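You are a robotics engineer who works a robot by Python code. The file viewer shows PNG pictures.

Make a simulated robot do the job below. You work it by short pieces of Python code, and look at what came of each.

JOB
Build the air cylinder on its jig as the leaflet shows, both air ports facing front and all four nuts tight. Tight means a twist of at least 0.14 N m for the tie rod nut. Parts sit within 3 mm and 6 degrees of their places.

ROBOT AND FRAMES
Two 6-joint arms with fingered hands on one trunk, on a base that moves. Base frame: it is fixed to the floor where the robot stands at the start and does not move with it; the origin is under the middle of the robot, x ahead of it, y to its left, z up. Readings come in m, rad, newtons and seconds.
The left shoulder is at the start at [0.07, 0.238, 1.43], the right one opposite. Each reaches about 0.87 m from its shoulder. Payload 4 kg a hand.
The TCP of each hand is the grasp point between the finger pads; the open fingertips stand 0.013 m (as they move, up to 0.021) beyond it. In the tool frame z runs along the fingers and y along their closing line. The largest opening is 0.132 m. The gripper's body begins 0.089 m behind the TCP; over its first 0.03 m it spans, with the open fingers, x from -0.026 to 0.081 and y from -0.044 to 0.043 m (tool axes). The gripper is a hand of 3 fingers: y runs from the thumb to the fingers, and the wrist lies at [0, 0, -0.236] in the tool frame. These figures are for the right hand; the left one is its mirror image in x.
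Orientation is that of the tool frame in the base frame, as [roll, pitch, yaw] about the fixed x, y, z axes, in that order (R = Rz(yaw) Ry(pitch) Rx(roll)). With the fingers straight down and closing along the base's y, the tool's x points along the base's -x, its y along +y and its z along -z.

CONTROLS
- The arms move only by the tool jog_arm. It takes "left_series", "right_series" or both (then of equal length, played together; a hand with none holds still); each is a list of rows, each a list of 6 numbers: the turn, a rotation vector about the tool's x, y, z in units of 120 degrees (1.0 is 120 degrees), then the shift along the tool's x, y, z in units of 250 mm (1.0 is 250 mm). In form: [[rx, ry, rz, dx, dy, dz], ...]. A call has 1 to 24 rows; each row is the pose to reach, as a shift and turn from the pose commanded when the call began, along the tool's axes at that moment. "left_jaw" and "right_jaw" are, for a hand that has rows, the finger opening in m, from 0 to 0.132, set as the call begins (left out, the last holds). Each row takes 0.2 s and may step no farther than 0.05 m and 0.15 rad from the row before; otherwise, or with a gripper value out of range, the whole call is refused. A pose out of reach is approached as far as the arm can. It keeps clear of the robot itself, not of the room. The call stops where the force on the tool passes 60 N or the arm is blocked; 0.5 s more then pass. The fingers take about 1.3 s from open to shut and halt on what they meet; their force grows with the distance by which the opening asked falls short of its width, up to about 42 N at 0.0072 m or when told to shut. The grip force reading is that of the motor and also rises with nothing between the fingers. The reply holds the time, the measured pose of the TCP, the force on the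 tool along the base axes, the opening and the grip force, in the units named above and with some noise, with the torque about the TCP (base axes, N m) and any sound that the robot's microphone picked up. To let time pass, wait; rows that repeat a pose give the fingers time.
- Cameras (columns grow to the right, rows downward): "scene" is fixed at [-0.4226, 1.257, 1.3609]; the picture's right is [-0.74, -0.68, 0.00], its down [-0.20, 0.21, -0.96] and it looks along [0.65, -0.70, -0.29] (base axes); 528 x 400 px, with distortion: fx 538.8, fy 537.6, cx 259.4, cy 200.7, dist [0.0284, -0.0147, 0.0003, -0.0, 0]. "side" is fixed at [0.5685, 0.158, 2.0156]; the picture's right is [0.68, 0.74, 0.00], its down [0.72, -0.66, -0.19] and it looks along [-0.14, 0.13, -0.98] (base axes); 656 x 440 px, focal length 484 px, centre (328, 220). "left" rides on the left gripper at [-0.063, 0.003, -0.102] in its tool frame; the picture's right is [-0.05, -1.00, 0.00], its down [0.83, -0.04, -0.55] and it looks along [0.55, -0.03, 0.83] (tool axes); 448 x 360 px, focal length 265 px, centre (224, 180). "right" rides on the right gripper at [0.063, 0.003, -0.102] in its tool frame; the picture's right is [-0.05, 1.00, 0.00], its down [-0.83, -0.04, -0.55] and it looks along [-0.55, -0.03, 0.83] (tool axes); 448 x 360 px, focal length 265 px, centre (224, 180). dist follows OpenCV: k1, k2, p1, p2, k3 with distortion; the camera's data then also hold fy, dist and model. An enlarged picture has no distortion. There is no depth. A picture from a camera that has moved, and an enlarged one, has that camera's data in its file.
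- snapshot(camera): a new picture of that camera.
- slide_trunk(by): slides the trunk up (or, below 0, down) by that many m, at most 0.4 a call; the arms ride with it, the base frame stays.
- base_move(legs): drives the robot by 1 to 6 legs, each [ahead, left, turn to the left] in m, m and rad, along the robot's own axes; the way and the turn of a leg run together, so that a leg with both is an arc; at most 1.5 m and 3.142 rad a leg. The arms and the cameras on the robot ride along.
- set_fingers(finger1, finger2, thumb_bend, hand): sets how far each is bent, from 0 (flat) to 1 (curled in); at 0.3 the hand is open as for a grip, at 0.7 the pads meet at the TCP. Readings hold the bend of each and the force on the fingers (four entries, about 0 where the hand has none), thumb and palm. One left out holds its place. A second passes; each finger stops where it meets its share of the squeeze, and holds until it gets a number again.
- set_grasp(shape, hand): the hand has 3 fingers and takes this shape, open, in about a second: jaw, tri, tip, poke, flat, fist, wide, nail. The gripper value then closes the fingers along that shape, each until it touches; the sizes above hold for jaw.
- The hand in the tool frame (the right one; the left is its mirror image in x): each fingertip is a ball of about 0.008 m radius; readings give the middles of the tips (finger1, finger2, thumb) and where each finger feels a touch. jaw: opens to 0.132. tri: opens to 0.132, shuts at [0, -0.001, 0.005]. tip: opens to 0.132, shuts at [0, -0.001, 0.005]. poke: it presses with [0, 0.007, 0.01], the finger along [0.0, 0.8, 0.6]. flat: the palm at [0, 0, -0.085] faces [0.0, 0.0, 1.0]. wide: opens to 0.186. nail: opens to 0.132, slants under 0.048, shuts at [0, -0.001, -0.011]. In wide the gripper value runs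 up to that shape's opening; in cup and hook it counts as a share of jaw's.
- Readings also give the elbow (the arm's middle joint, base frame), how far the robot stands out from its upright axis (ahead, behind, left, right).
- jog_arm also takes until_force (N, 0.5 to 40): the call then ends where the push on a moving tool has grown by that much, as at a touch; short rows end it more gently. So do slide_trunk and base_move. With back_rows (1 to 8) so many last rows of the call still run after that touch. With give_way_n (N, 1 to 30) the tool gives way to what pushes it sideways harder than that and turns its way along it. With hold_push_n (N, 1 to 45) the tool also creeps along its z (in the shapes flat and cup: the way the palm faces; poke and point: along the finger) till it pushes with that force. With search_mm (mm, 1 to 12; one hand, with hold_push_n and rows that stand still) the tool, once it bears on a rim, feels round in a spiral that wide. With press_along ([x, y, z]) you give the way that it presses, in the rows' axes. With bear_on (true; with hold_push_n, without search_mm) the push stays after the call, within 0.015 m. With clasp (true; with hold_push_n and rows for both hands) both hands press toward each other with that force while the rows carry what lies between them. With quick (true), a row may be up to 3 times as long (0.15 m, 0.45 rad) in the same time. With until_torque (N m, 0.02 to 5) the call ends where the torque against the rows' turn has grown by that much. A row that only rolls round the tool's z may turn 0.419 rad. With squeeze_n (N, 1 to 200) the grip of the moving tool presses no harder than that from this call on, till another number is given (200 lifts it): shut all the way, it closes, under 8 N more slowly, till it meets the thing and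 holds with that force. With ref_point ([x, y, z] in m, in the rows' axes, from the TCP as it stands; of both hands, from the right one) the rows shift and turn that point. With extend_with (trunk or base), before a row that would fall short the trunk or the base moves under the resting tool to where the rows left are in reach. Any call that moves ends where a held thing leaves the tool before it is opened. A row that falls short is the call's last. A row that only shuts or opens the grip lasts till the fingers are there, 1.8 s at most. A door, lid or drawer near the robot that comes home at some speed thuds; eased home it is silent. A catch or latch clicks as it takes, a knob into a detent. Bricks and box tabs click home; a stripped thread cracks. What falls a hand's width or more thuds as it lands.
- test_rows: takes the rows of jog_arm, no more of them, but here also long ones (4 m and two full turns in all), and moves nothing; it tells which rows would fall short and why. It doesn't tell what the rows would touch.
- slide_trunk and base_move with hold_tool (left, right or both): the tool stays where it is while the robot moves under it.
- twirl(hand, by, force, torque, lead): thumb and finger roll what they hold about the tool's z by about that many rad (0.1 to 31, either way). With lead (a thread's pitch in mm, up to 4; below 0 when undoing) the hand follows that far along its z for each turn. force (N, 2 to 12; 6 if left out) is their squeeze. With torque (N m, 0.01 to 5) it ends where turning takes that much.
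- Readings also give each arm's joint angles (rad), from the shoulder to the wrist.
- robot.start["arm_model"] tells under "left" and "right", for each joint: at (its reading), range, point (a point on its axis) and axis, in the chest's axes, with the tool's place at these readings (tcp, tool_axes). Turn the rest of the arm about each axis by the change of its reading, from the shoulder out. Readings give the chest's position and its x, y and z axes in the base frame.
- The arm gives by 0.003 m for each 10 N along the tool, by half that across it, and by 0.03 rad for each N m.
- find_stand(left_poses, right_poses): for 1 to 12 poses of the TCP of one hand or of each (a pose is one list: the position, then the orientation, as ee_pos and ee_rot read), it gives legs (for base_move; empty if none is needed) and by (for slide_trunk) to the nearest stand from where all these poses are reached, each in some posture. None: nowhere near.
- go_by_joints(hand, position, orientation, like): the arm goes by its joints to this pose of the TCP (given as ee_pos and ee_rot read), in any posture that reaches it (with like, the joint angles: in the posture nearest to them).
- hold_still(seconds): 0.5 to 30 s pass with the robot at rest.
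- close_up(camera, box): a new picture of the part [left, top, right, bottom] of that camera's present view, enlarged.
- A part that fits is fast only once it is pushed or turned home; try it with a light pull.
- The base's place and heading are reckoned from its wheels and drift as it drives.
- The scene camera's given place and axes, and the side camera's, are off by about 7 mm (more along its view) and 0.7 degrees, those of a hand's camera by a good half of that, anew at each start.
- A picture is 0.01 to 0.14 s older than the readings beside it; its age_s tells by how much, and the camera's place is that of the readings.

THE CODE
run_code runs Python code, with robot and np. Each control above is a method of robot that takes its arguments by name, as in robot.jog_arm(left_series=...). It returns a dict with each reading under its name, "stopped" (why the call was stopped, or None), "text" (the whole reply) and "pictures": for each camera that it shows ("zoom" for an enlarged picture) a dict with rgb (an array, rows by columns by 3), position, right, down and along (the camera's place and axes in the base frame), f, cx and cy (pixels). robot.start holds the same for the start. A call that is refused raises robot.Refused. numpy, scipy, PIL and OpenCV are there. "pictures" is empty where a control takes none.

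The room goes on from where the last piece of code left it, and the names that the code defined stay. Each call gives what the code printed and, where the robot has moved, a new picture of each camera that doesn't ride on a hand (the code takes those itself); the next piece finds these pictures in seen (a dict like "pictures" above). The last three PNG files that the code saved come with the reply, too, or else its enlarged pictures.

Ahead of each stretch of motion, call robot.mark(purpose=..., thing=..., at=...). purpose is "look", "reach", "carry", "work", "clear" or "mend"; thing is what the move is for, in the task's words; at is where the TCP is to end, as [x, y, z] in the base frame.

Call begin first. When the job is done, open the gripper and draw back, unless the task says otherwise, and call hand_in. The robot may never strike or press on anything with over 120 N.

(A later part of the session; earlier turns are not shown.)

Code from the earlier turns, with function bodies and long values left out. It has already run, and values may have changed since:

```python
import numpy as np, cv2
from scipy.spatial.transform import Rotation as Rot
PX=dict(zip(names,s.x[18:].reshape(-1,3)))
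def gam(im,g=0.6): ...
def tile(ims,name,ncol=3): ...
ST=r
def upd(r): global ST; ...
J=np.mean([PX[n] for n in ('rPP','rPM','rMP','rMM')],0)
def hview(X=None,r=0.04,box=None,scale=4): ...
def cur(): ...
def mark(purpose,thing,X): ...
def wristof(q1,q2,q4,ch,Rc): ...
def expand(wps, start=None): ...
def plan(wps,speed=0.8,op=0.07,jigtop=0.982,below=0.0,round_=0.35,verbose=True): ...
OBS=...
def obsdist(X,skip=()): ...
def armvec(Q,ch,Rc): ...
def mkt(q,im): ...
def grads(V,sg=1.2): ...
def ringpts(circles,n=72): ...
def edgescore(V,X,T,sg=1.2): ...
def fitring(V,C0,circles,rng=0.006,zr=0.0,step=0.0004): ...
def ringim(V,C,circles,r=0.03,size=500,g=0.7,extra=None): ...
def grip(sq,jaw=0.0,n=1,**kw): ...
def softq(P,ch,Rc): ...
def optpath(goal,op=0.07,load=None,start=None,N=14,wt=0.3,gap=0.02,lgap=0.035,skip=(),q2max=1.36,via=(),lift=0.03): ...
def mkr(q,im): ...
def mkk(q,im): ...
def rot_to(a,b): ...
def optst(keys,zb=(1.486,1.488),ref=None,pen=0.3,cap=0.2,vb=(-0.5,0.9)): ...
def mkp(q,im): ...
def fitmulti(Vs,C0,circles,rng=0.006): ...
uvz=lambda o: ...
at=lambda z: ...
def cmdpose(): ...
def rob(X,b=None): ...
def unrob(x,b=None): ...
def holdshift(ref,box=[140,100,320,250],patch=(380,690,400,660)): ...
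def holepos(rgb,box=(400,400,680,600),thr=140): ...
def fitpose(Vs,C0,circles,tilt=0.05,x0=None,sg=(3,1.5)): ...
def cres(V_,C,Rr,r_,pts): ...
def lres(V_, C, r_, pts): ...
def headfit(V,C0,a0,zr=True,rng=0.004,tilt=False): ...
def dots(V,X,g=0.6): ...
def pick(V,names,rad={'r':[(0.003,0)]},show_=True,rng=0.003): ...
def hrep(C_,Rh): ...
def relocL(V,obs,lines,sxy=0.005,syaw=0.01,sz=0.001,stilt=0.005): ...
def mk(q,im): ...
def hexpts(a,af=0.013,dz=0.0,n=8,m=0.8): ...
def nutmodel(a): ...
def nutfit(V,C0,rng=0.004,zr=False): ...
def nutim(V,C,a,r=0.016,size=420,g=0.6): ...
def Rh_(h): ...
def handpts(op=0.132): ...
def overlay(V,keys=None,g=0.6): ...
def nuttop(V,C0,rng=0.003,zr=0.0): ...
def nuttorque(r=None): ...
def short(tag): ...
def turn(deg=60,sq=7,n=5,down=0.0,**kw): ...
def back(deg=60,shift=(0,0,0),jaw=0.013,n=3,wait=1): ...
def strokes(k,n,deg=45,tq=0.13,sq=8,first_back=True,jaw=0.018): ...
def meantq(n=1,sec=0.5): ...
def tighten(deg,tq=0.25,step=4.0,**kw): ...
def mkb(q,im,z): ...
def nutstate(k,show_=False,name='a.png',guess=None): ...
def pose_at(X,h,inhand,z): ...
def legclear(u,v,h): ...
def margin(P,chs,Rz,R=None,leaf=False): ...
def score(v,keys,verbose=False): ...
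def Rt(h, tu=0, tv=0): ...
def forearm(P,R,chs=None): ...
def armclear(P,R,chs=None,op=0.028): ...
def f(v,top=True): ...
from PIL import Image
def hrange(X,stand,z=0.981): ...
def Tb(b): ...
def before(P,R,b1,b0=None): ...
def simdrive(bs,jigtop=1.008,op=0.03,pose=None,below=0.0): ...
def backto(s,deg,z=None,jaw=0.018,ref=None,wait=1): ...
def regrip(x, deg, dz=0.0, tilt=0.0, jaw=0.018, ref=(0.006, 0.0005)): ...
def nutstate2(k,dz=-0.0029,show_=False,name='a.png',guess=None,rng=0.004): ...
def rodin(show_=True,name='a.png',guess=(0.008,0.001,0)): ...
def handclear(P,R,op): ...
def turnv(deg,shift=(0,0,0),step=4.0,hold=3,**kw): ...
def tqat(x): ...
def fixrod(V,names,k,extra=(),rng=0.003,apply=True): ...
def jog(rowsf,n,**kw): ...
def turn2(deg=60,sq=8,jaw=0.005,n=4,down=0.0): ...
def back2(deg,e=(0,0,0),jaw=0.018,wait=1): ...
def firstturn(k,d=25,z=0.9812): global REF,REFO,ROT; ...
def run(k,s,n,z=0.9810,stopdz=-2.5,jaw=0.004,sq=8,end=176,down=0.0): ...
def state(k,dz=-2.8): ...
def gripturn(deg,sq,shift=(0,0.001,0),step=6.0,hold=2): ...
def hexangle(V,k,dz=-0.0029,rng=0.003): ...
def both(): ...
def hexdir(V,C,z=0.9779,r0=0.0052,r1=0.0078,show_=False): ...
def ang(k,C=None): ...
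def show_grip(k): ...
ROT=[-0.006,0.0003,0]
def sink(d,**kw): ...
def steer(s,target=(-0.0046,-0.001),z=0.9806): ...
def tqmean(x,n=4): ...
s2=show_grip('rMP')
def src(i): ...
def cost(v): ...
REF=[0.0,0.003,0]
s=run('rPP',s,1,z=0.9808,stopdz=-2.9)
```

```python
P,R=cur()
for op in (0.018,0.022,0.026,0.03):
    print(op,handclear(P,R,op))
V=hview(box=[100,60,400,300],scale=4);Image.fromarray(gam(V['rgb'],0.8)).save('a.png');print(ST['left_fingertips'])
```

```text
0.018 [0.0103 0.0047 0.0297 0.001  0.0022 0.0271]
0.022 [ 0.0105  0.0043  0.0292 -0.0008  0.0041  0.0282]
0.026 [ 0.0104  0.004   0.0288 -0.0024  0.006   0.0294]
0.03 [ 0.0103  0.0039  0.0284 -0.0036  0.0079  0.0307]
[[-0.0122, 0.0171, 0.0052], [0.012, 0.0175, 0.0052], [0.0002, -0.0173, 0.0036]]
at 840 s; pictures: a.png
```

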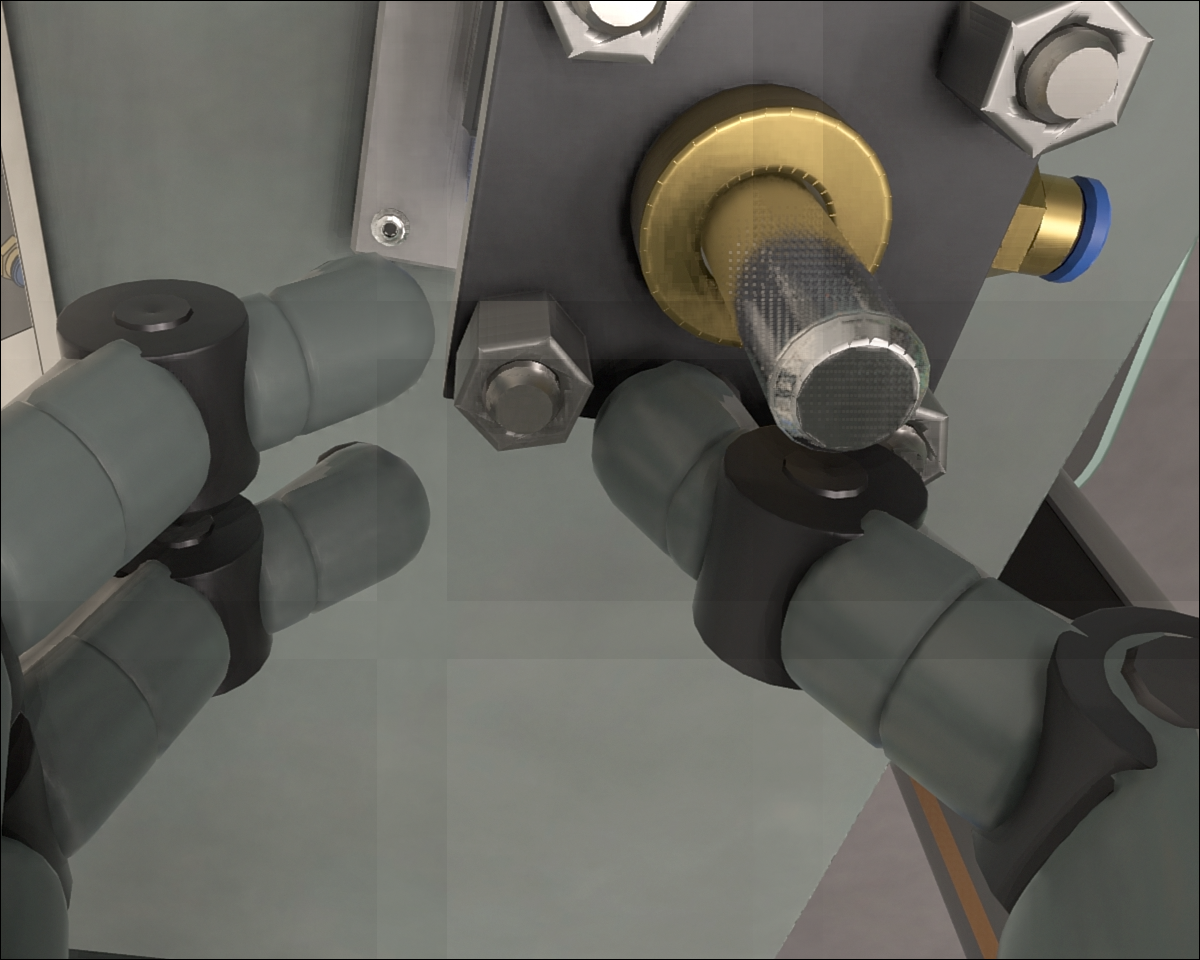

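```python
P,R=cur()
upd(robot.jog_arm(left_series=[[0,0,0,0,0,0]],left_jaw=0.002,squeeze_n=8));short('soft');print(ST['left_fingertips'],ST.get('left_touch'))
turnv(32,shift=(0,0,-0.001),step=8,hold=1)
s2=show_grip('rPP');tile([s2['im']],'a.png');print(ST['left_mean force'])
```

```text
soft t 840.7 pos [0.374, 0.4858, 0.9802] yaw 1.839 F [0.3, 1.1, -0.3] Tz 0.007 open 0.007 ff [0.5, 0.1, 0.0, 0.1, 0.2]  
[[-0.0119, 0.0106, 0.0048], [0.0124, 0.0069, 0.0048], [0.0001, -0.0152, 0.0033]] [[-0.0089, 0.0039, 0.0043], None, None]
 turnv t 842.0 pos [0.3782, 0.4847, 0.98] yaw 1.278 F [-2.1, 1.0, 0.0] Tz 0.013 open 0.0051 ff [4.4, 0.1, 0.0, 0.0, 6.7]  
  axis in tool mm [-5.7 -0.7  4. ] dz -2.86 hex phase 5.7 abs 14.6 phi -159.5 score 0.64
   torque 0.013 
   tips [[-0.0126, 0.0103, 0.0062], [0.0124, 0.0024, 0.0017], [-0.0009, -0.0124, 0.0042]] z [0.9737, 0.9784, 0.9758] [[-0.0093, 0.0057, 0.0061], None, [-0.0015, -0.0068, 0.0034]]
Traceback (most recent call last):
  File "code327", line 4, in <module>
    s2=show_grip('rPP');tile([s2['im']],'a.png');print(ST['left_mean force'])
                                                       ~~^^^^^^^^^^^^^^^^^^^
KeyError: 'left_mean force'
at 842 s; pictures: scene, side, a.png
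```

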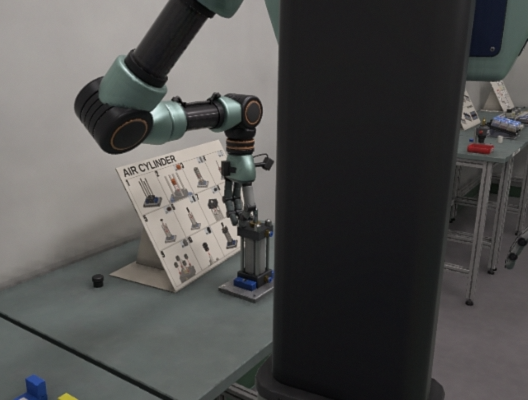

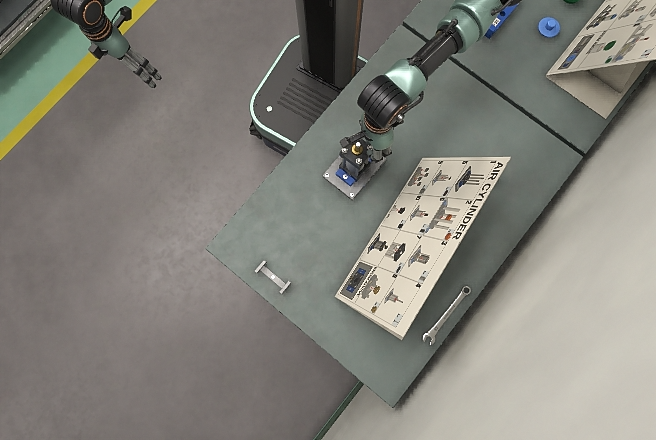

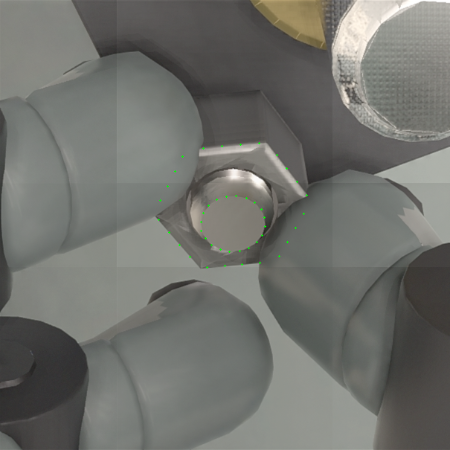

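```python
mark('work','fourth nut: tighten it',np.r_[PX['rPP'][:2],0.980])
sh=steer(s2,target=(-0.0052,-0.0003),z=0.9808);print(sh)
turnv(16,shift=sh,step=4,hold=2,squeeze_n=16)
s2=show_grip('rPP');tile([s2['im']],'a.png');print(ST.get('left_mean force'))
```

```text
cmd-meas mm [-1.3 -0.3  1.2] mrad [-1.9 -0.4  2.8] rms 0.88
   nut from cmd [-5.   0.4] cmd z 0.9812
[0.0001637  0.00072857 0.00041352]
 turnv t 843.2 pos [0.3785, 0.4841, 0.9813] yaw 1.0 F [-3.2, 1.6, 1.1] Tz 0.01 open 0.0032 ff [10.7, 0.0, 0.0, 0.0, 14.5]  
  axis in tool mm [-4.8 -0.4  5.3] dz -2.84 hex phase 3.4 abs 56.3 phi -175.4 score 0.67
   torque 0.007 
   tips [[-0.0126, 0.0103, 0.0062], [0.0128, -0.0027, 0.0018], [-0.0004, -0.0119, 0.0042]] z [0.975, 0.9795, 0.9771] [[-0.0091, 0.0041, 0.0057], None, [-0.0017, -0.0065, 0.0039]]
[-2.06, 2.1, 0.34]
at 845 s; pictures: scene, side, a.png
```

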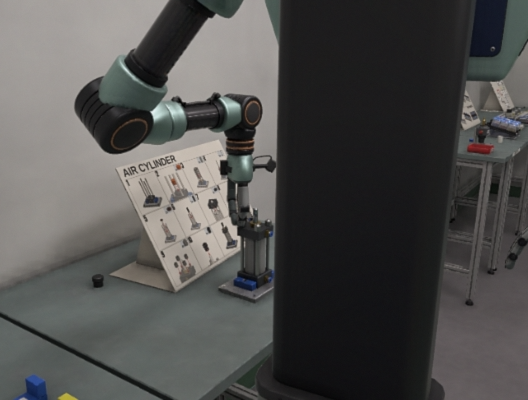

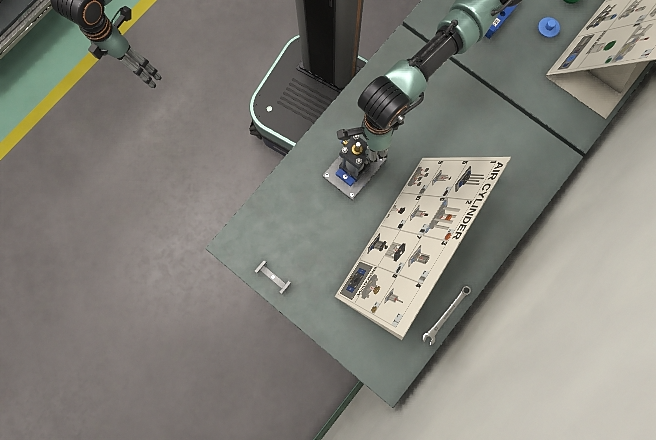

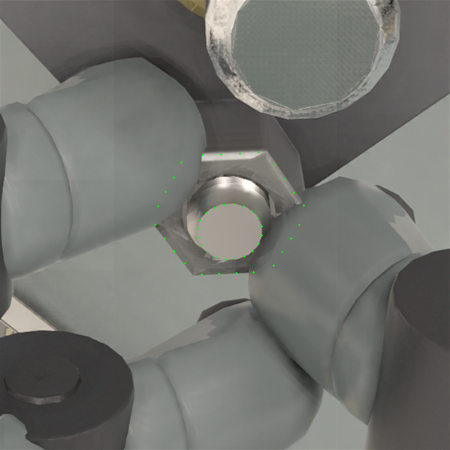

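```python
sh=steer(s2,target=(-0.0052,-0.0003),z=0.9802);print(sh)
turnv(14,shift=sh,step=4,hold=2)
s2=show_grip('rPP');tile([s2['im']],'a.png');print(ST.get('left_mean force'))
P,R=cur()
for ph_ in (170,165,160,155,150): print(ph_,handclear(*pose_at(PX['rPP'],45+ph_-360,(-0.005,0),0.980),0.006),handclear(*pose_at(PX['rPP'],45+ph_-360,(-0.005,0),0.980),0.02))
```

```text
cmd-meas mm [ 1.  -0.6 -0.1] mrad [-0.8 -3.2  2.9] rms 0.85
   nut from cmd [-4.8 -1.7] cmd z 0.9812
[ 0.00038892 -0.00134924  0.00100164]
 turnv t 851.0 pos [0.38, 0.4827, 0.9792] yaw 0.755 F [-1.8, -2.1, -1.1] Tz -0.002 open 0.0027 ff [12.8, 0.1, 0.0, 0.0, 12.8]  
  axis in tool mm [-6.2 -0.5  3.2] dz -3.02 hex phase 2.8 abs 41.7 phi 170.6 score 0.65
   torque -0.003 
   tips [[-0.0126, 0.0097, 0.0048], [0.0128, -0.0027, 0.0018], [-0.0004, -0.0119, 0.0042]] z [0.9744, 0.9774, 0.9751] [[-0.0088, 0.0052, 0.0048], None, [-0.0024, -0.0058, 0.0036]]
[-2.38, -1.9, 0.27]
170 [ 0.008   0.0016  0.034   0.0233 -0.0035  0.0062] [0.0108 0.0044 0.0347 0.0231 0.0032 0.0026]
165 [ 0.0068  0.0004  0.0331  0.025  -0.0035  0.0055] [0.0091 0.0027 0.033  0.0248 0.0032 0.001 ]
160 [ 0.0058 -0.0006  0.0316  0.0257 -0.0035  0.005 ] [ 0.0074  0.001   0.0314  0.0264  0.0032 -0.0002]
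155 [ 0.0048 -0.0016  0.0299  0.0245 -0.0035  0.0049] [ 0.0057 -0.0007  0.0297  0.028   0.0032 -0.001 ]
150 [ 0.0038 -0.0026  0.0284  0.0233 -0.0035  0.0051] [ 0.004  -0.0024  0.0274  0.0276  0.0032 -0.0012]
at 851 s; pictures: scene, side, a.png
```

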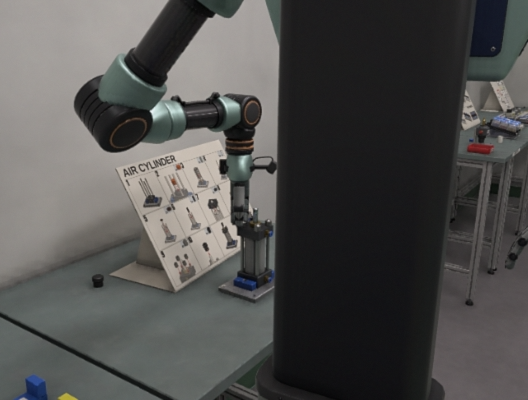

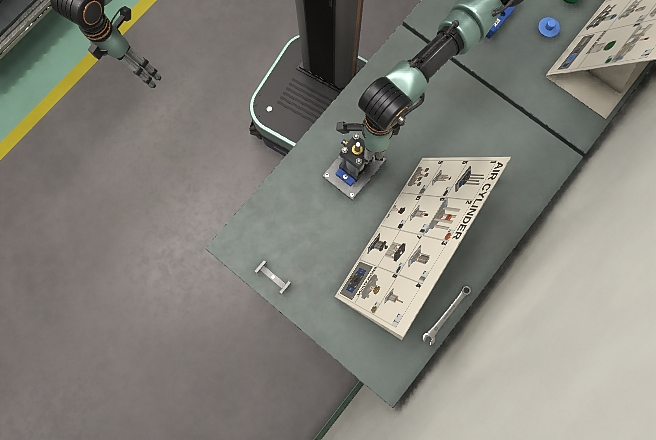

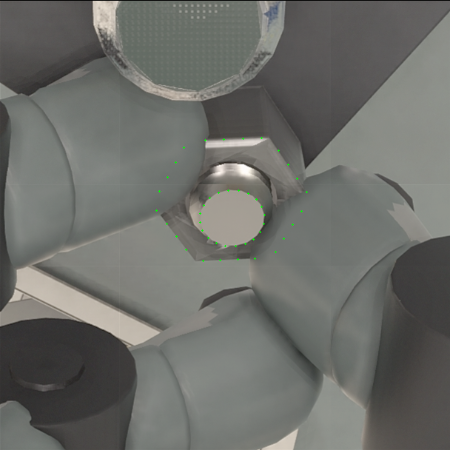

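```python
back2(58,(0,0,-0.0007))
s=state('rPP',dz=-3.0);print(cur()[0],ST.get('left_touch'));Pc,Rc_=cmdpose();ims=[s['im']]
if ST.get('left_touch') is None and cur()[0][2]>0.9797 and -0.0065<s['x'][0]<-0.004:
    upd(robot.jog_arm(left_series=[[0,0,0,0,0,0]],left_jaw=0.002,squeeze_n=8));short('soft')
    sh=steer(s,target=(-0.0052,-0.0003),z=0.9808);print(sh)
    turnv(16,shift=sh,step=5.5,hold=1,squeeze_n=14)
    s2=show_grip('rPP');ims.append(s2['im'])
tile(ims,'a.png')
```

```text
back t 854.1 pos [0.3746, 0.4846, 0.9812] yaw 1.773 F [0.1, 0.6, 0.0] Tz -0.011 open 0.0194 ff [0.0, 0.0, 0.0, 0.0, 0.0]  
  axis in tool mm [-5.7 -0.4  5.2] dz -2.84 hex phase 4.8 abs 42.0 phi -131.1 score 0.69
   torque -0.011 
[0.36460523 0.47022853 0.9812    ] None
cmd-meas mm [-1.1  1.  -0.6] mrad [-1.1 -0.7 -3.7] rms 0.77
soft t 855.2 pos [0.3742, 0.4845, 0.9812] yaw 1.771 F [-1.7, -0.1, 0.2] Tz -0.011 open 0.0041 ff [2.1, 0.0, 0.0, 0.1, 3.8]  
cmd-meas mm [-0.8  1.1 -0.7] mrad [-1.1 -0.7 -1.1] rms 0.67
   nut from cmd [-6.9  0.2] cmd z 0.9805
[-0.00169921  0.00047861 -0.00030702]
 turnv t 856.2 pos [0.3746, 0.4849, 0.9812] yaw 1.49 F [-2.9, 4.7, 0.5] Tz 0.028 open 0.003 ff [7.5, 0.0, 0.1, 0.0, 13.5]  
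  axis in tool mm [-5.   0.4  5.2] dz -3.11 hex phase 4.2 abs 25.2 phi -147.3 score 0.58
   torque 0.024 
   tips [[-0.0123, 0.0111, 0.0055], [0.0113, -0.0012, 0.0011], [0.0001, -0.0112, 0.0039]] z [0.9756, 0.9802, 0.9773] [[-0.0096, 0.0058, 0.0052], None, [-0.0017, -0.0053, 0.0037]]
at 856 s; pictures: scene, side, a.png
```

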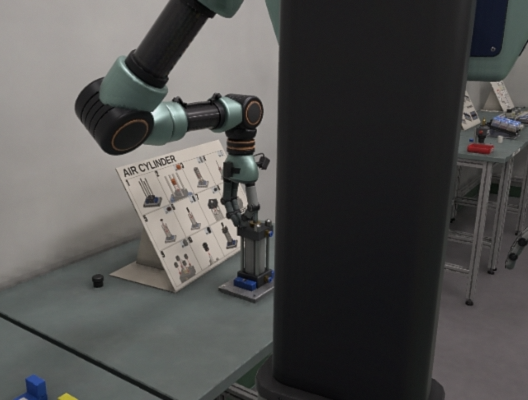

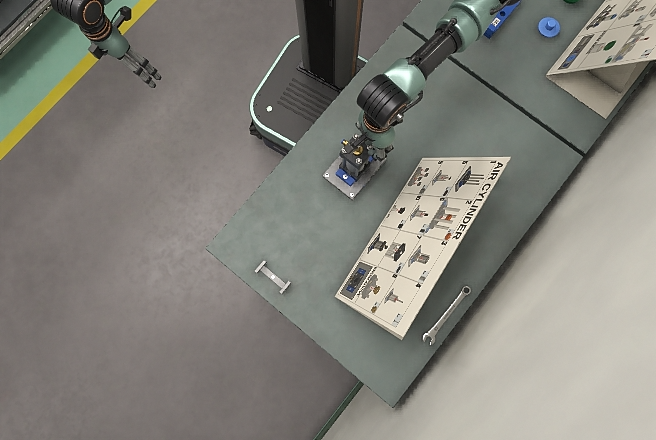

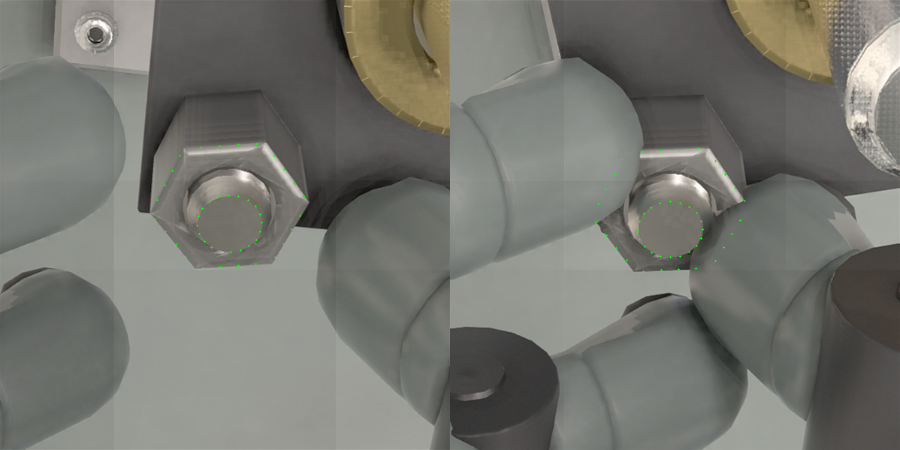

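```python
sh=steer(s2,target=(-0.0054,-0.0003),z=0.9801);print(sh)
turnv(13,shift=sh,step=4,hold=2,squeeze_n=18)
s2=show_grip('rPP');tile([s2['im']],'a.png');print(ST.get('left_mean force'))
```

```text
cmd-meas mm [ 1.7 -0.8 -0.3] mrad [-5.2 -6.2  0.3] rms 0.78
   nut from cmd [-4.4 -1.3] cmd z 0.9809
[ 0.00101092 -0.00100104  0.00082898]
 turnv t 857.4 pos [0.3765, 0.4852, 0.9803] yaw 1.26 F [-3.2, 3.0, 1.2] Tz 0.012 open 0.0032 ff [11.1, 0.0, 0.1, 0.0, 16.7]  
  axis in tool mm [-5.5  1.   4.3] dz -3.09 hex phase 4.2 abs 12.0 phi -160.5 score 0.67
   torque 0.01 
   tips [[-0.0123, 0.0111, 0.0055], [0.0124, -0.0029, 0.0014], [0.0, -0.0099, 0.0038]] z [0.9747, 0.979, 0.9765] [[-0.0088, 0.0059, 0.0047], None, [-0.0009, -0.0044, 0.003]]
[-2.79, 3.04, 1.0]
at 857 s; pictures: scene, side, a.png
```

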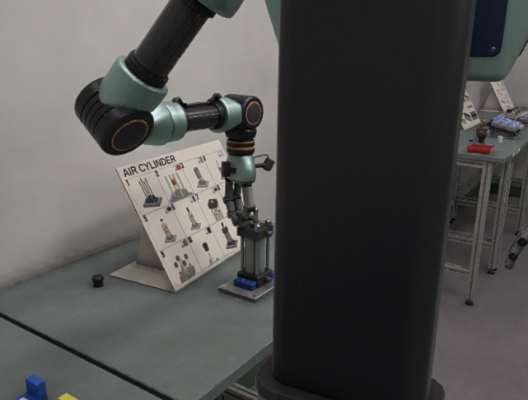

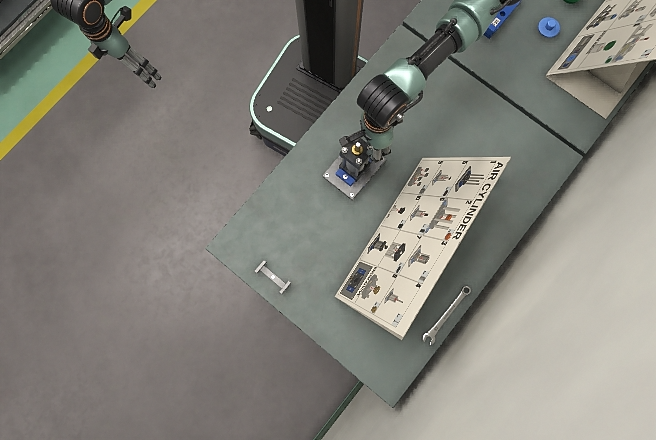

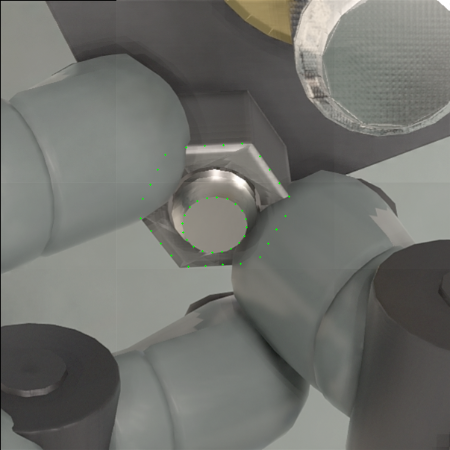

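```python
sh=steer(s2,target=(-0.0054,-0.0003),z=0.9801);print(sh)
turnv(15,shift=sh,step=4,hold=2)
s2=show_grip('rPP');tile([s2['im']],'a.png');print(ST.get('left_mean force'))
```

```text
cmd-meas mm [ 0.4 -0.3 -0.3] mrad [-4.9 -1.1  3.7] rms 0.86
   nut from cmd [-5.3  0.5] cmd z 0.98
[ 0.00008578  0.00083582 -0.00006676]
 turnv t 858.7 pos [0.377, 0.4843, 0.9817] yaw 1.004 F [-4.6, 3.4, -0.9] Tz 0.071 open 0.0032 ff [10.4, 0.0, 0.0, 0.0, 17.2]  
  axis in tool mm [-4.9  0.8  5.7] dz -3.0 hex phase 6.7 abs 59.9 phi -175.2 score 0.64
   torque 0.068 
   tips [[-0.0123, 0.0111, 0.0055], [0.0124, -0.0029, 0.0014], [0.0, -0.0099, 0.0038]] z [0.9761, 0.9804, 0.9779] [[-0.0102, 0.0053, 0.0042], None, [-0.0012, -0.0055, 0.0037]]
[-4.5, 3.35, 0.62]
at 859 s; pictures: scene, side, a.png
```

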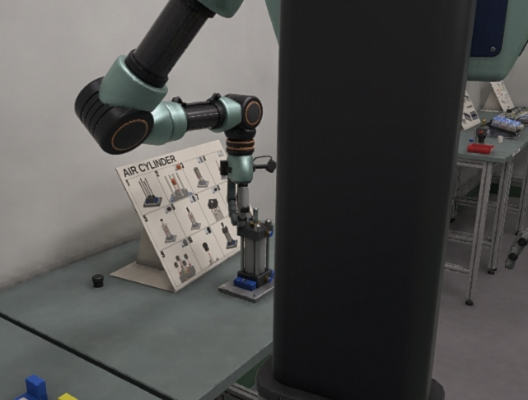

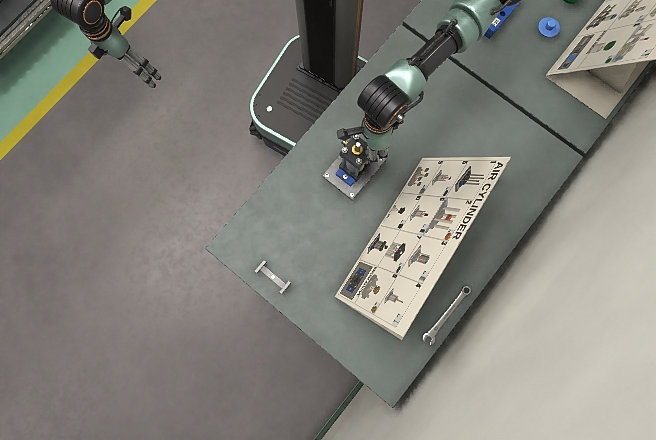

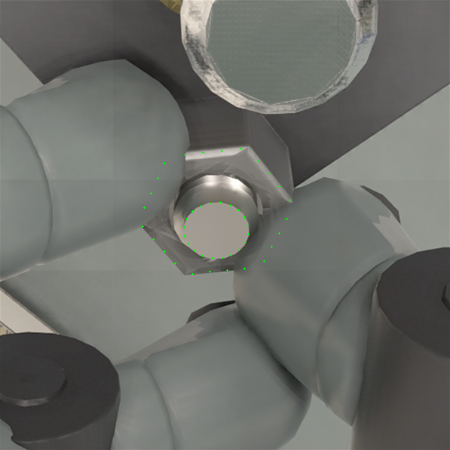

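```python
def turnt(deg,tilt,shift,n=4,hold=2,**kw):
    P,R=cur();sh=np.array(shift,float);rows=[]
    for k in range(1,n+1):
        t=k/n;Rn=Rot.from_rotvec([0,0,-np.radians(deg*t)]).as_matrix()@R@Rot.from_rotvec([np.radians(tilt*t),0,0]).as_matrix()
        rows.append([float(v) for v in np.r_[Rot.from_matrix(R.T@Rn).as_rotvec()/np.radians(120),sh*t/0.25]])
    rows+=[rows[-1]]*hold
    upd(robot.jog_arm(left_series=rows,ref_point=[ROT[0],ROT[1],0.005],**kw));short(' turnt')
sh=steer(s2,target=(-0.0054,0.0),z=0.978);print(sh)
turnt(8,-4.5,sh,n=4,squeeze_n=23)
s2=show_grip('rPP');tile([s2['im']],'a.png');print(ST.get('left_mean force'))
```

```text
cmd-meas mm [ 2.2 -0.5 -1.7] mrad [-5.6 -4.5 -1.8] rms 0.72
   nut from cmd [-5.6 -1.3] cmd z 0.98
[-0.00026056 -0.00128972  0.00202153]
 turnt t 860.0 pos [0.3777, 0.4848, 0.9799] yaw 0.869 F [-1.9, 2.4, 3.1] Tz 0.117 open 0.0036 ff [14.0, 0.0, 0.0, 0.0, 20.3]  
  axis in tool mm [-5.5  1.5  4. ] dz -3.0 hex phase 8.7 abs 54.1 phi 177.1 score 0.7
   torque 0.115 
   tips [[-0.0124, 0.0125, 0.0043], [0.0121, -0.003, 0.0005], [0.0, -0.0101, 0.0026]] z [0.9765, 0.9792, 0.9765] [[-0.0094, 0.0074, 0.0044], None, [-0.0015, -0.0034, 0.0034]]
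[-1.73, 2.63, 2.64]
at 860 s; pictures: scene, side, a.png
```

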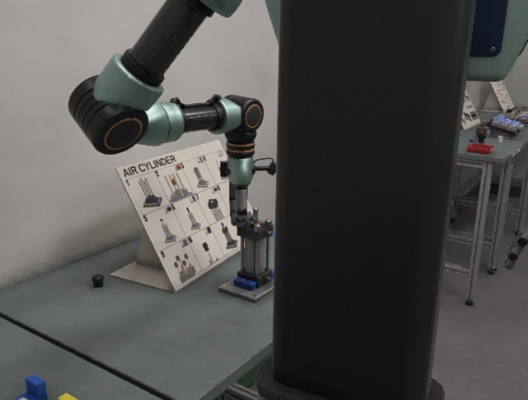

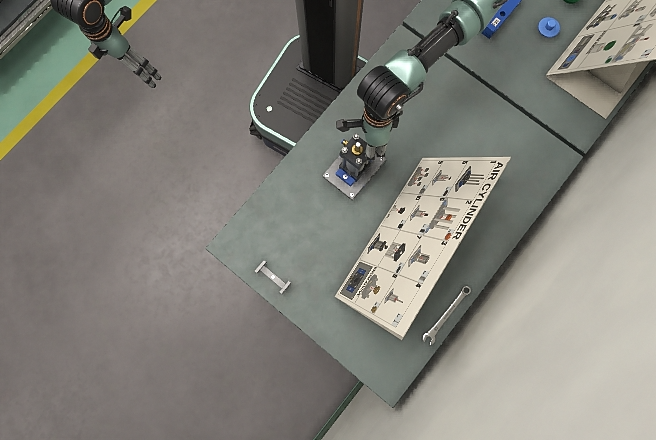

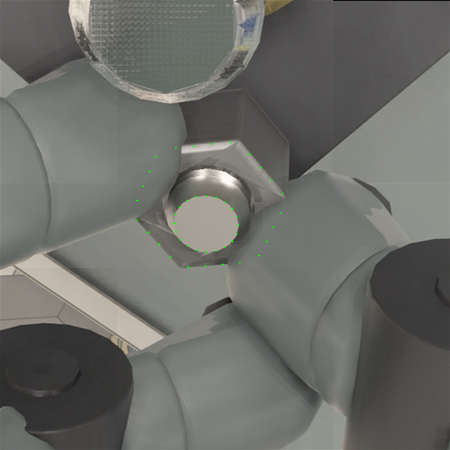

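```python
sh=steer(s2,target=(-0.0053,0.0),z=0.9763);print(sh)
turnv(6,shift=sh,step=1.6,hold=2,squeeze_n=28)
s2=show_grip('rPP');tile([s2['im']],'a.png');print(ST.get('left_mean force'))
```

```text
cmd-meas mm [ 0.9 -0.8 -2. ] mrad [-3.8 -6.  -7.8] rms 0.88
   nut from cmd [-5.4  0.5] cmd z 0.9779
[-0.00013215  0.00034024  0.00161842]
 turnv t 861.3 pos [0.378, 0.485, 0.9795] yaw 0.765 F [-3.6, 4.4, 8.1] Tz 0.151 open 0.0029 ff [17.7, 0.0, 0.1, 0.1, 27.5]  
  axis in tool mm [-5.4  1.4  3.6] dz -3.05 hex phase 9.7 abs 49.2 phi 171.1 score 0.66
   torque 0.15 
   tips [[-0.0121, 0.011, 0.0052], [0.0114, -0.0039, 0.001], [0.0, -0.0101, 0.0026]] z [0.9752, 0.9782, 0.9761] [[-0.0103, 0.0066, 0.0048], None, [0.0003, -0.0053, 0.0027]]
[-3.85, 4.43, 7.3]
at 861 s; pictures: scene, side, a.png
```

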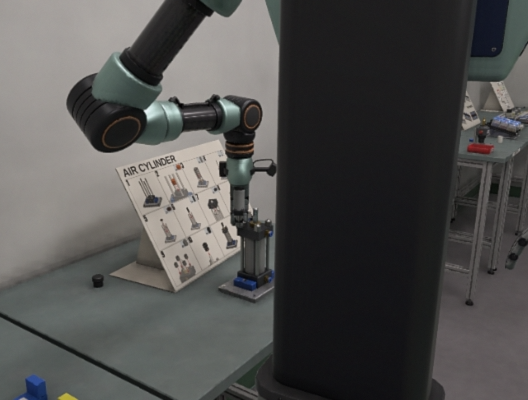

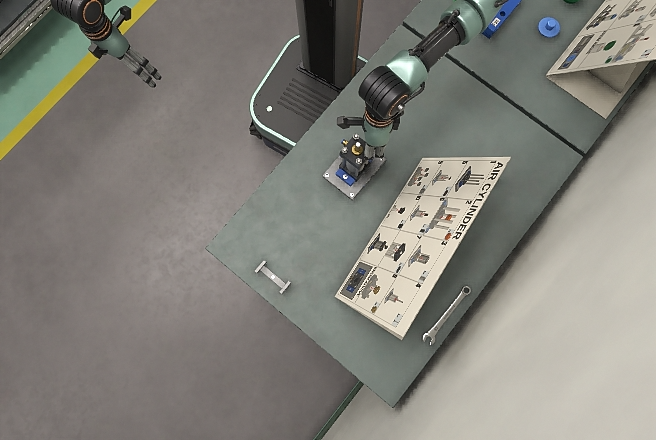

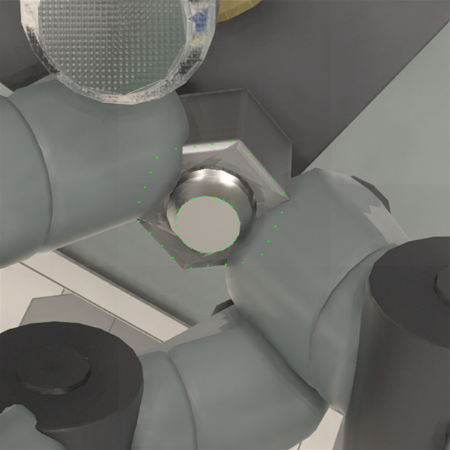

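```python
turnv(5.5,step=1.5,hold=2,squeeze_n=30)
s2=show_grip('rPP');tile([s2['im']],'a.png');print(ST.get('left_mean force'))
```

```text
turnv t 862.6 pos [0.3785, 0.4848, 0.9798] yaw 0.665 F [-2.6, 3.0, 3.0] Tz 0.132 open 0.0034 ff [18.3, 0.0, 0.0, 0.0, 26.7]  
  axis in tool mm [-5.5  1.5  3.9] dz -3.05 hex phase 11.1 abs 44.9 phi 165.4 score 0.67
   torque 0.132 
   tips [[-0.0118, 0.0125, 0.0057], [0.0125, -0.0055, -0.0008], [0.0, -0.0101, 0.0026]] z [0.9751, 0.9802, 0.9764] [[-0.0098, 0.0073, 0.0044], None, [0.0, -0.005, 0.0036]]
[-3.03, 2.99, 3.13]
at 863 s; pictures: scene, side, a.png
```

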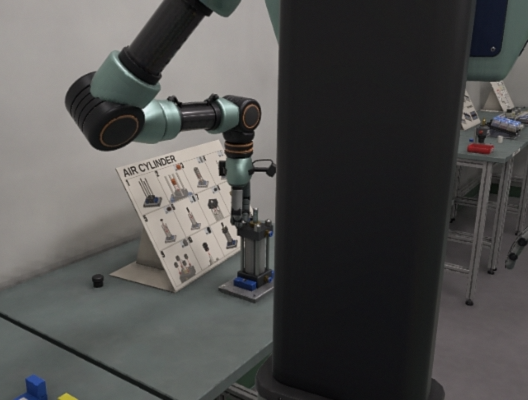

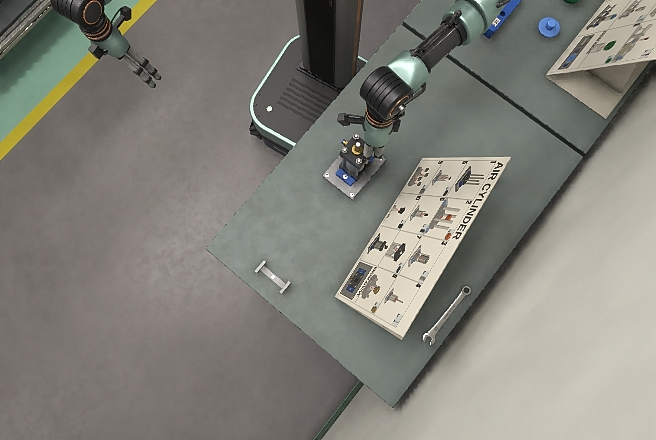

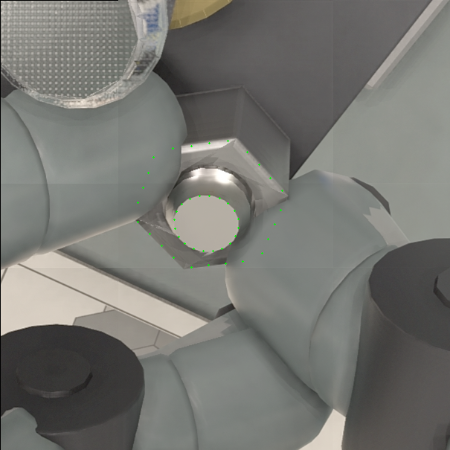

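```python
r=robot.snapshot(camera='left');print([k for k in r.keys()][:12],r.get('left_ft_torque'),r.get('clock'))
r=robot.snapshot(camera='left');print(r.get('left_ft_torque'),r.get('clock'))
tqmean(s2['x'],4)
```

```text
['stopped', 'text', 'taken', 'pictures'] None None
None None
torque [0.124 0.125 0.159 0.142] mean 0.137
at 865 s; pictures: scene, side
```

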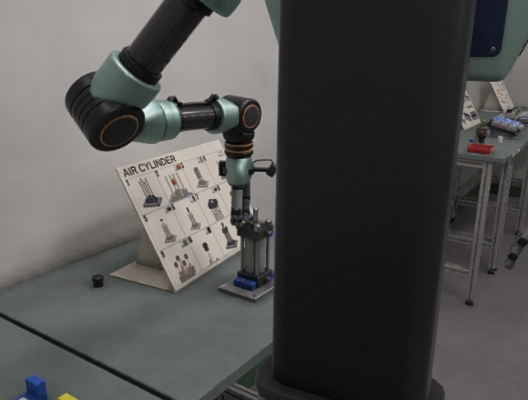

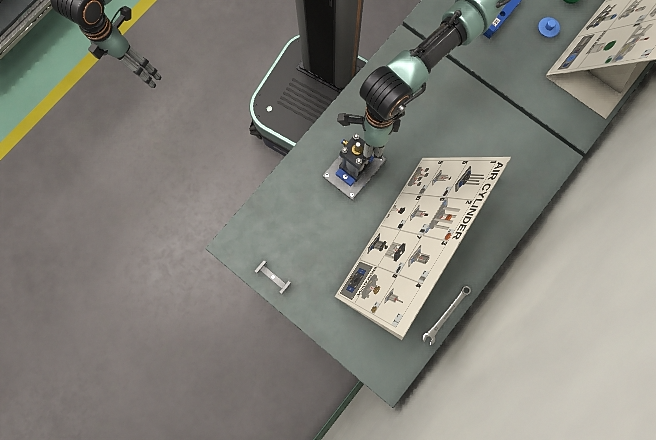

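```python
sh=steer(s2,target=(-0.0053,0.0),z=0.9756);print(sh)
turnv(6,shift=sh,step=1.5,hold=2,squeeze_n=31)
s2=show_grip('rPP');tile([s2['im']],'a.png');print(ST.get('left_mean force'))
tqmean(s2['x'],2)
```

```text
cmd-meas mm [ 1.3 -2.2 -3.1] mrad [-3.2 -2.7 -3.8] rms 0.76
   nut from cmd [-5.1 -0.8] cmd z 0.9767
[ 0.00018409 -0.00089483  0.0011443 ]
 turnv t 865.9 pos [0.3789, 0.4835, 0.9779] yaw 0.559 F [0.7, 1.8, 5.8] Tz 0.156 open 0.0038 ff [20.2, 0.0, 0.0, 0.1, 27.6]  
  axis in tool mm [-6.6  1.7  2. ] dz -3.09 hex phase 15.3 abs 43.0 phi 159.3 score 0.7
   torque 0.155 
   tips [[-0.0118, 0.0125, 0.0057], [0.0125, -0.0055, -0.0008], [0.0, -0.0101, 0.0026]] z [0.9732, 0.9783, 0.9745] [[-0.0113, 0.0069, 0.0049], None, [-0.0008, -0.005, 0.0034]]
[0.44, 3.94, 5.79]
torque [0.183 0.151] mean 0.167
at 867 s; pictures: scene, side, a.png
```

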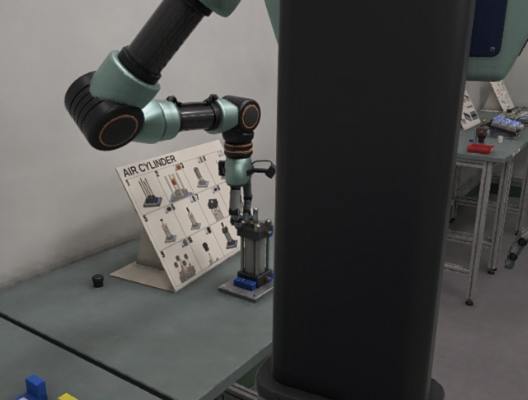

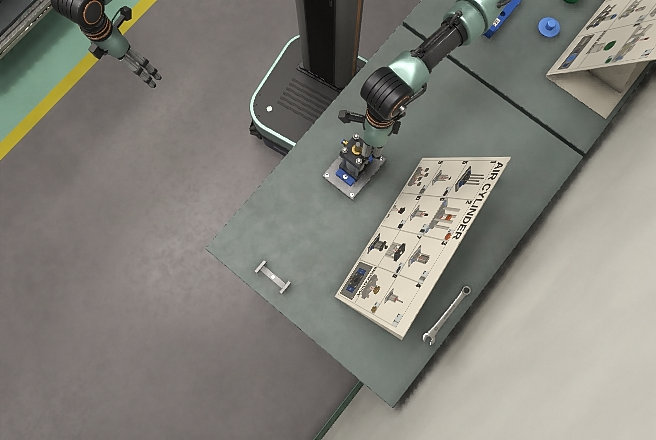

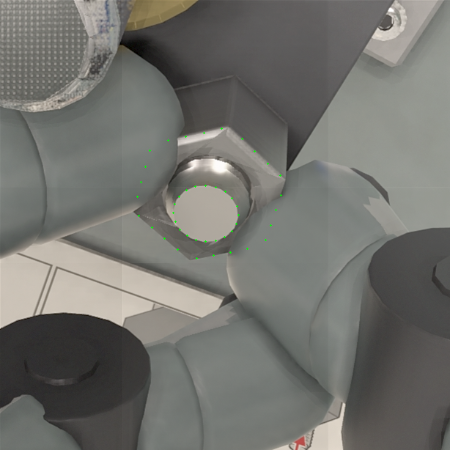

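```python
upd(robot.jog_arm(left_series=[[0,0,0,0,0,0]]*3,squeeze_n=37));short('squeeze')
s2=show_grip('rPP');tile([s2['im']],'a.png');print(ST.get('left_mean force'),ST['left_grasp_force'])
```

```text
squeeze t 867.6 pos [0.379, 0.4836, 0.9778] yaw 0.559 F [0.0, 4.3, 6.5] Tz 0.18 open 0.0038 ff [23.0, 0.0, 0.0, 0.0, 32.1]  
  axis in tool mm [-6.7  1.8  1.9] dz -3.11 hex phase 15.6 abs 43.3 phi 159.3 score 0.7
   torque 0.18 
   tips [[-0.0118, 0.0125, 0.0057], [0.0125, -0.0055, -0.0008], [0.0, -0.009, 0.0031]] z [0.9731, 0.9782, 0.974] [[-0.0115, 0.0073, 0.0048], None, [-0.0014, -0.0049, 0.0031]]
[0.31, 3.86, 5.85] 37.3
at 868 s; pictures: scene, side, a.png
```

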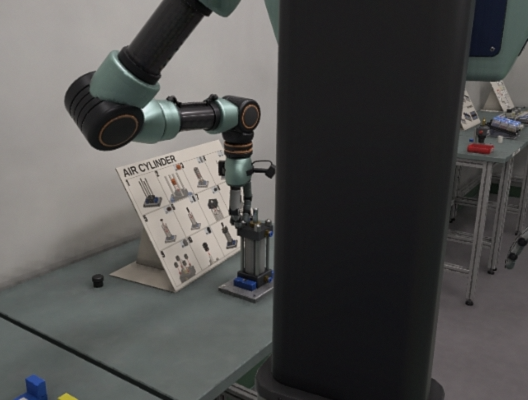

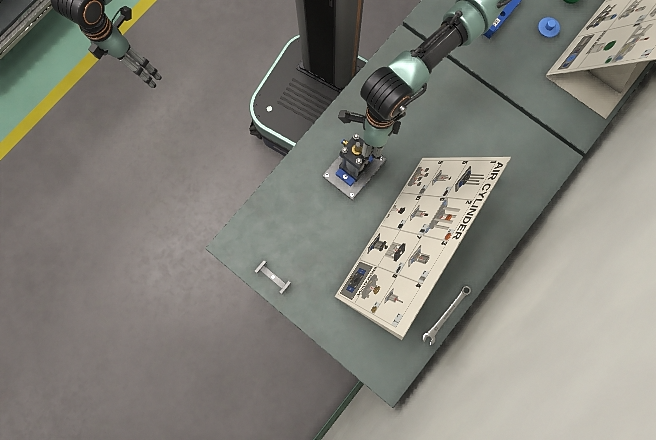

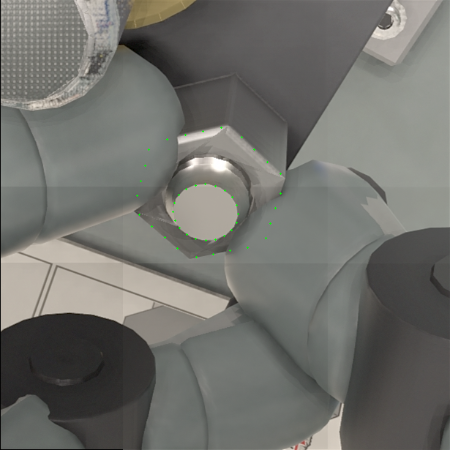

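```python
tqmean(s2['x'],4);print(ST['left_finger forces'],ST.get('left_touch'))
P,R=cur()
for t in ST['left_fingertips']:
    X=P+R@np.array(t);print('tip radius from piston rod axis',round(np.linalg.norm(X[:2]-J[:2]),4),'z',round(X[2],4))
```

```text
torque [0.177 0.183 0.184 0.204] mean 0.187
[23.0, 0.0, 0.0, 0.0, 32.1, 0.0] [[-0.011, 0.0073, 0.0042], None, [-0.0013, -0.0044, 0.0027]]
tip radius from piston rod axis 0.0216 z 0.9731
tip radius from piston rod axis 0.0492 z 0.9782
tip radius from piston rod axis 0.0394 z 0.974
at 870 s; pictures: scene, side
```

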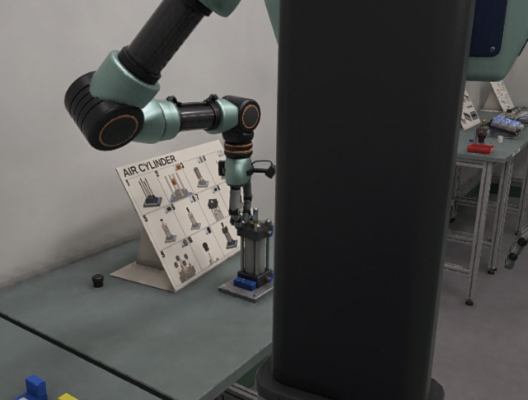

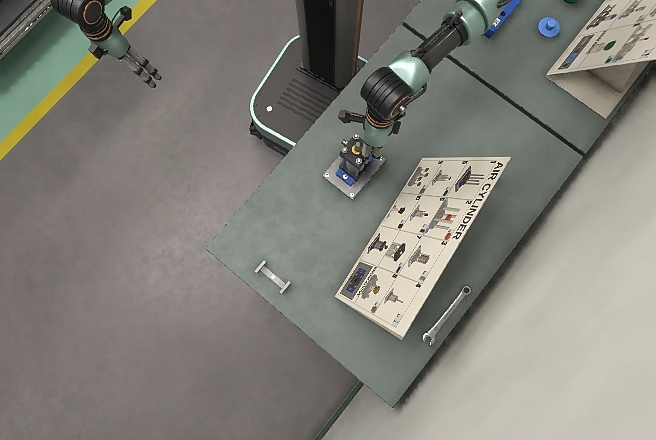

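```python
P,R=cur();mark('clear','fourth nut',P+[0,0,0.02])
up=R.T@[0,0,1.0]
upd(robot.jog_arm(left_series=[[0,0,0,*map(float,up*d/0.25)] for d in (0.001,0.0025)],squeeze_n=10));short('ease')
upd(robot.jog_arm(left_series=[[0,0,0,*map(float,up*d/0.25)] for d in (0.001,0.003,0.008,0.016,0.022)],left_jaw=0.017));short('open')
P,R=cur();print(P)
OBS['nutPP']=(PX['rPP'][:2].copy(),0.0075,0.978)
V=hview(box=[60,0,400,300],scale=4)
Image.fromarray(overlay(V,('rMM','rMP','rPP','rPM','rodtop'))).save('b.png')
ims=[]
for k in ('rPP','rPM','rMP','rMM'):
    try: ims.append(ang(k)[1])
    except Exception as e: print(k,e)
tile(ims,'a.png')
```

```text
ease t 870.5 pos [0.3798, 0.4833, 0.9785] yaw 0.56 F [0.6, 1.8, 2.5] Tz 0.097 open 0.0025 ff [10.8, 0.0, 0.1, 0.0, 13.1]  
open t 872.0 pos [0.3792, 0.4828, 0.9983] yaw 0.557 F [0.1, 0.3, -0.5] Tz -0.019 open 0.0168 ff [0.0, 0.0, 0.0, 0.0, 0.1]  
[0.36922634 0.46848343 0.9983    ]
rPP dir 44.6 ring 0.83
rPM dir 41.2 ring 0.85
rMP dir 27.5 ring 0.97
rMM dir 8.5 ring 0.57
at 872 s; pictures: scene, side, b.png, a.png
```

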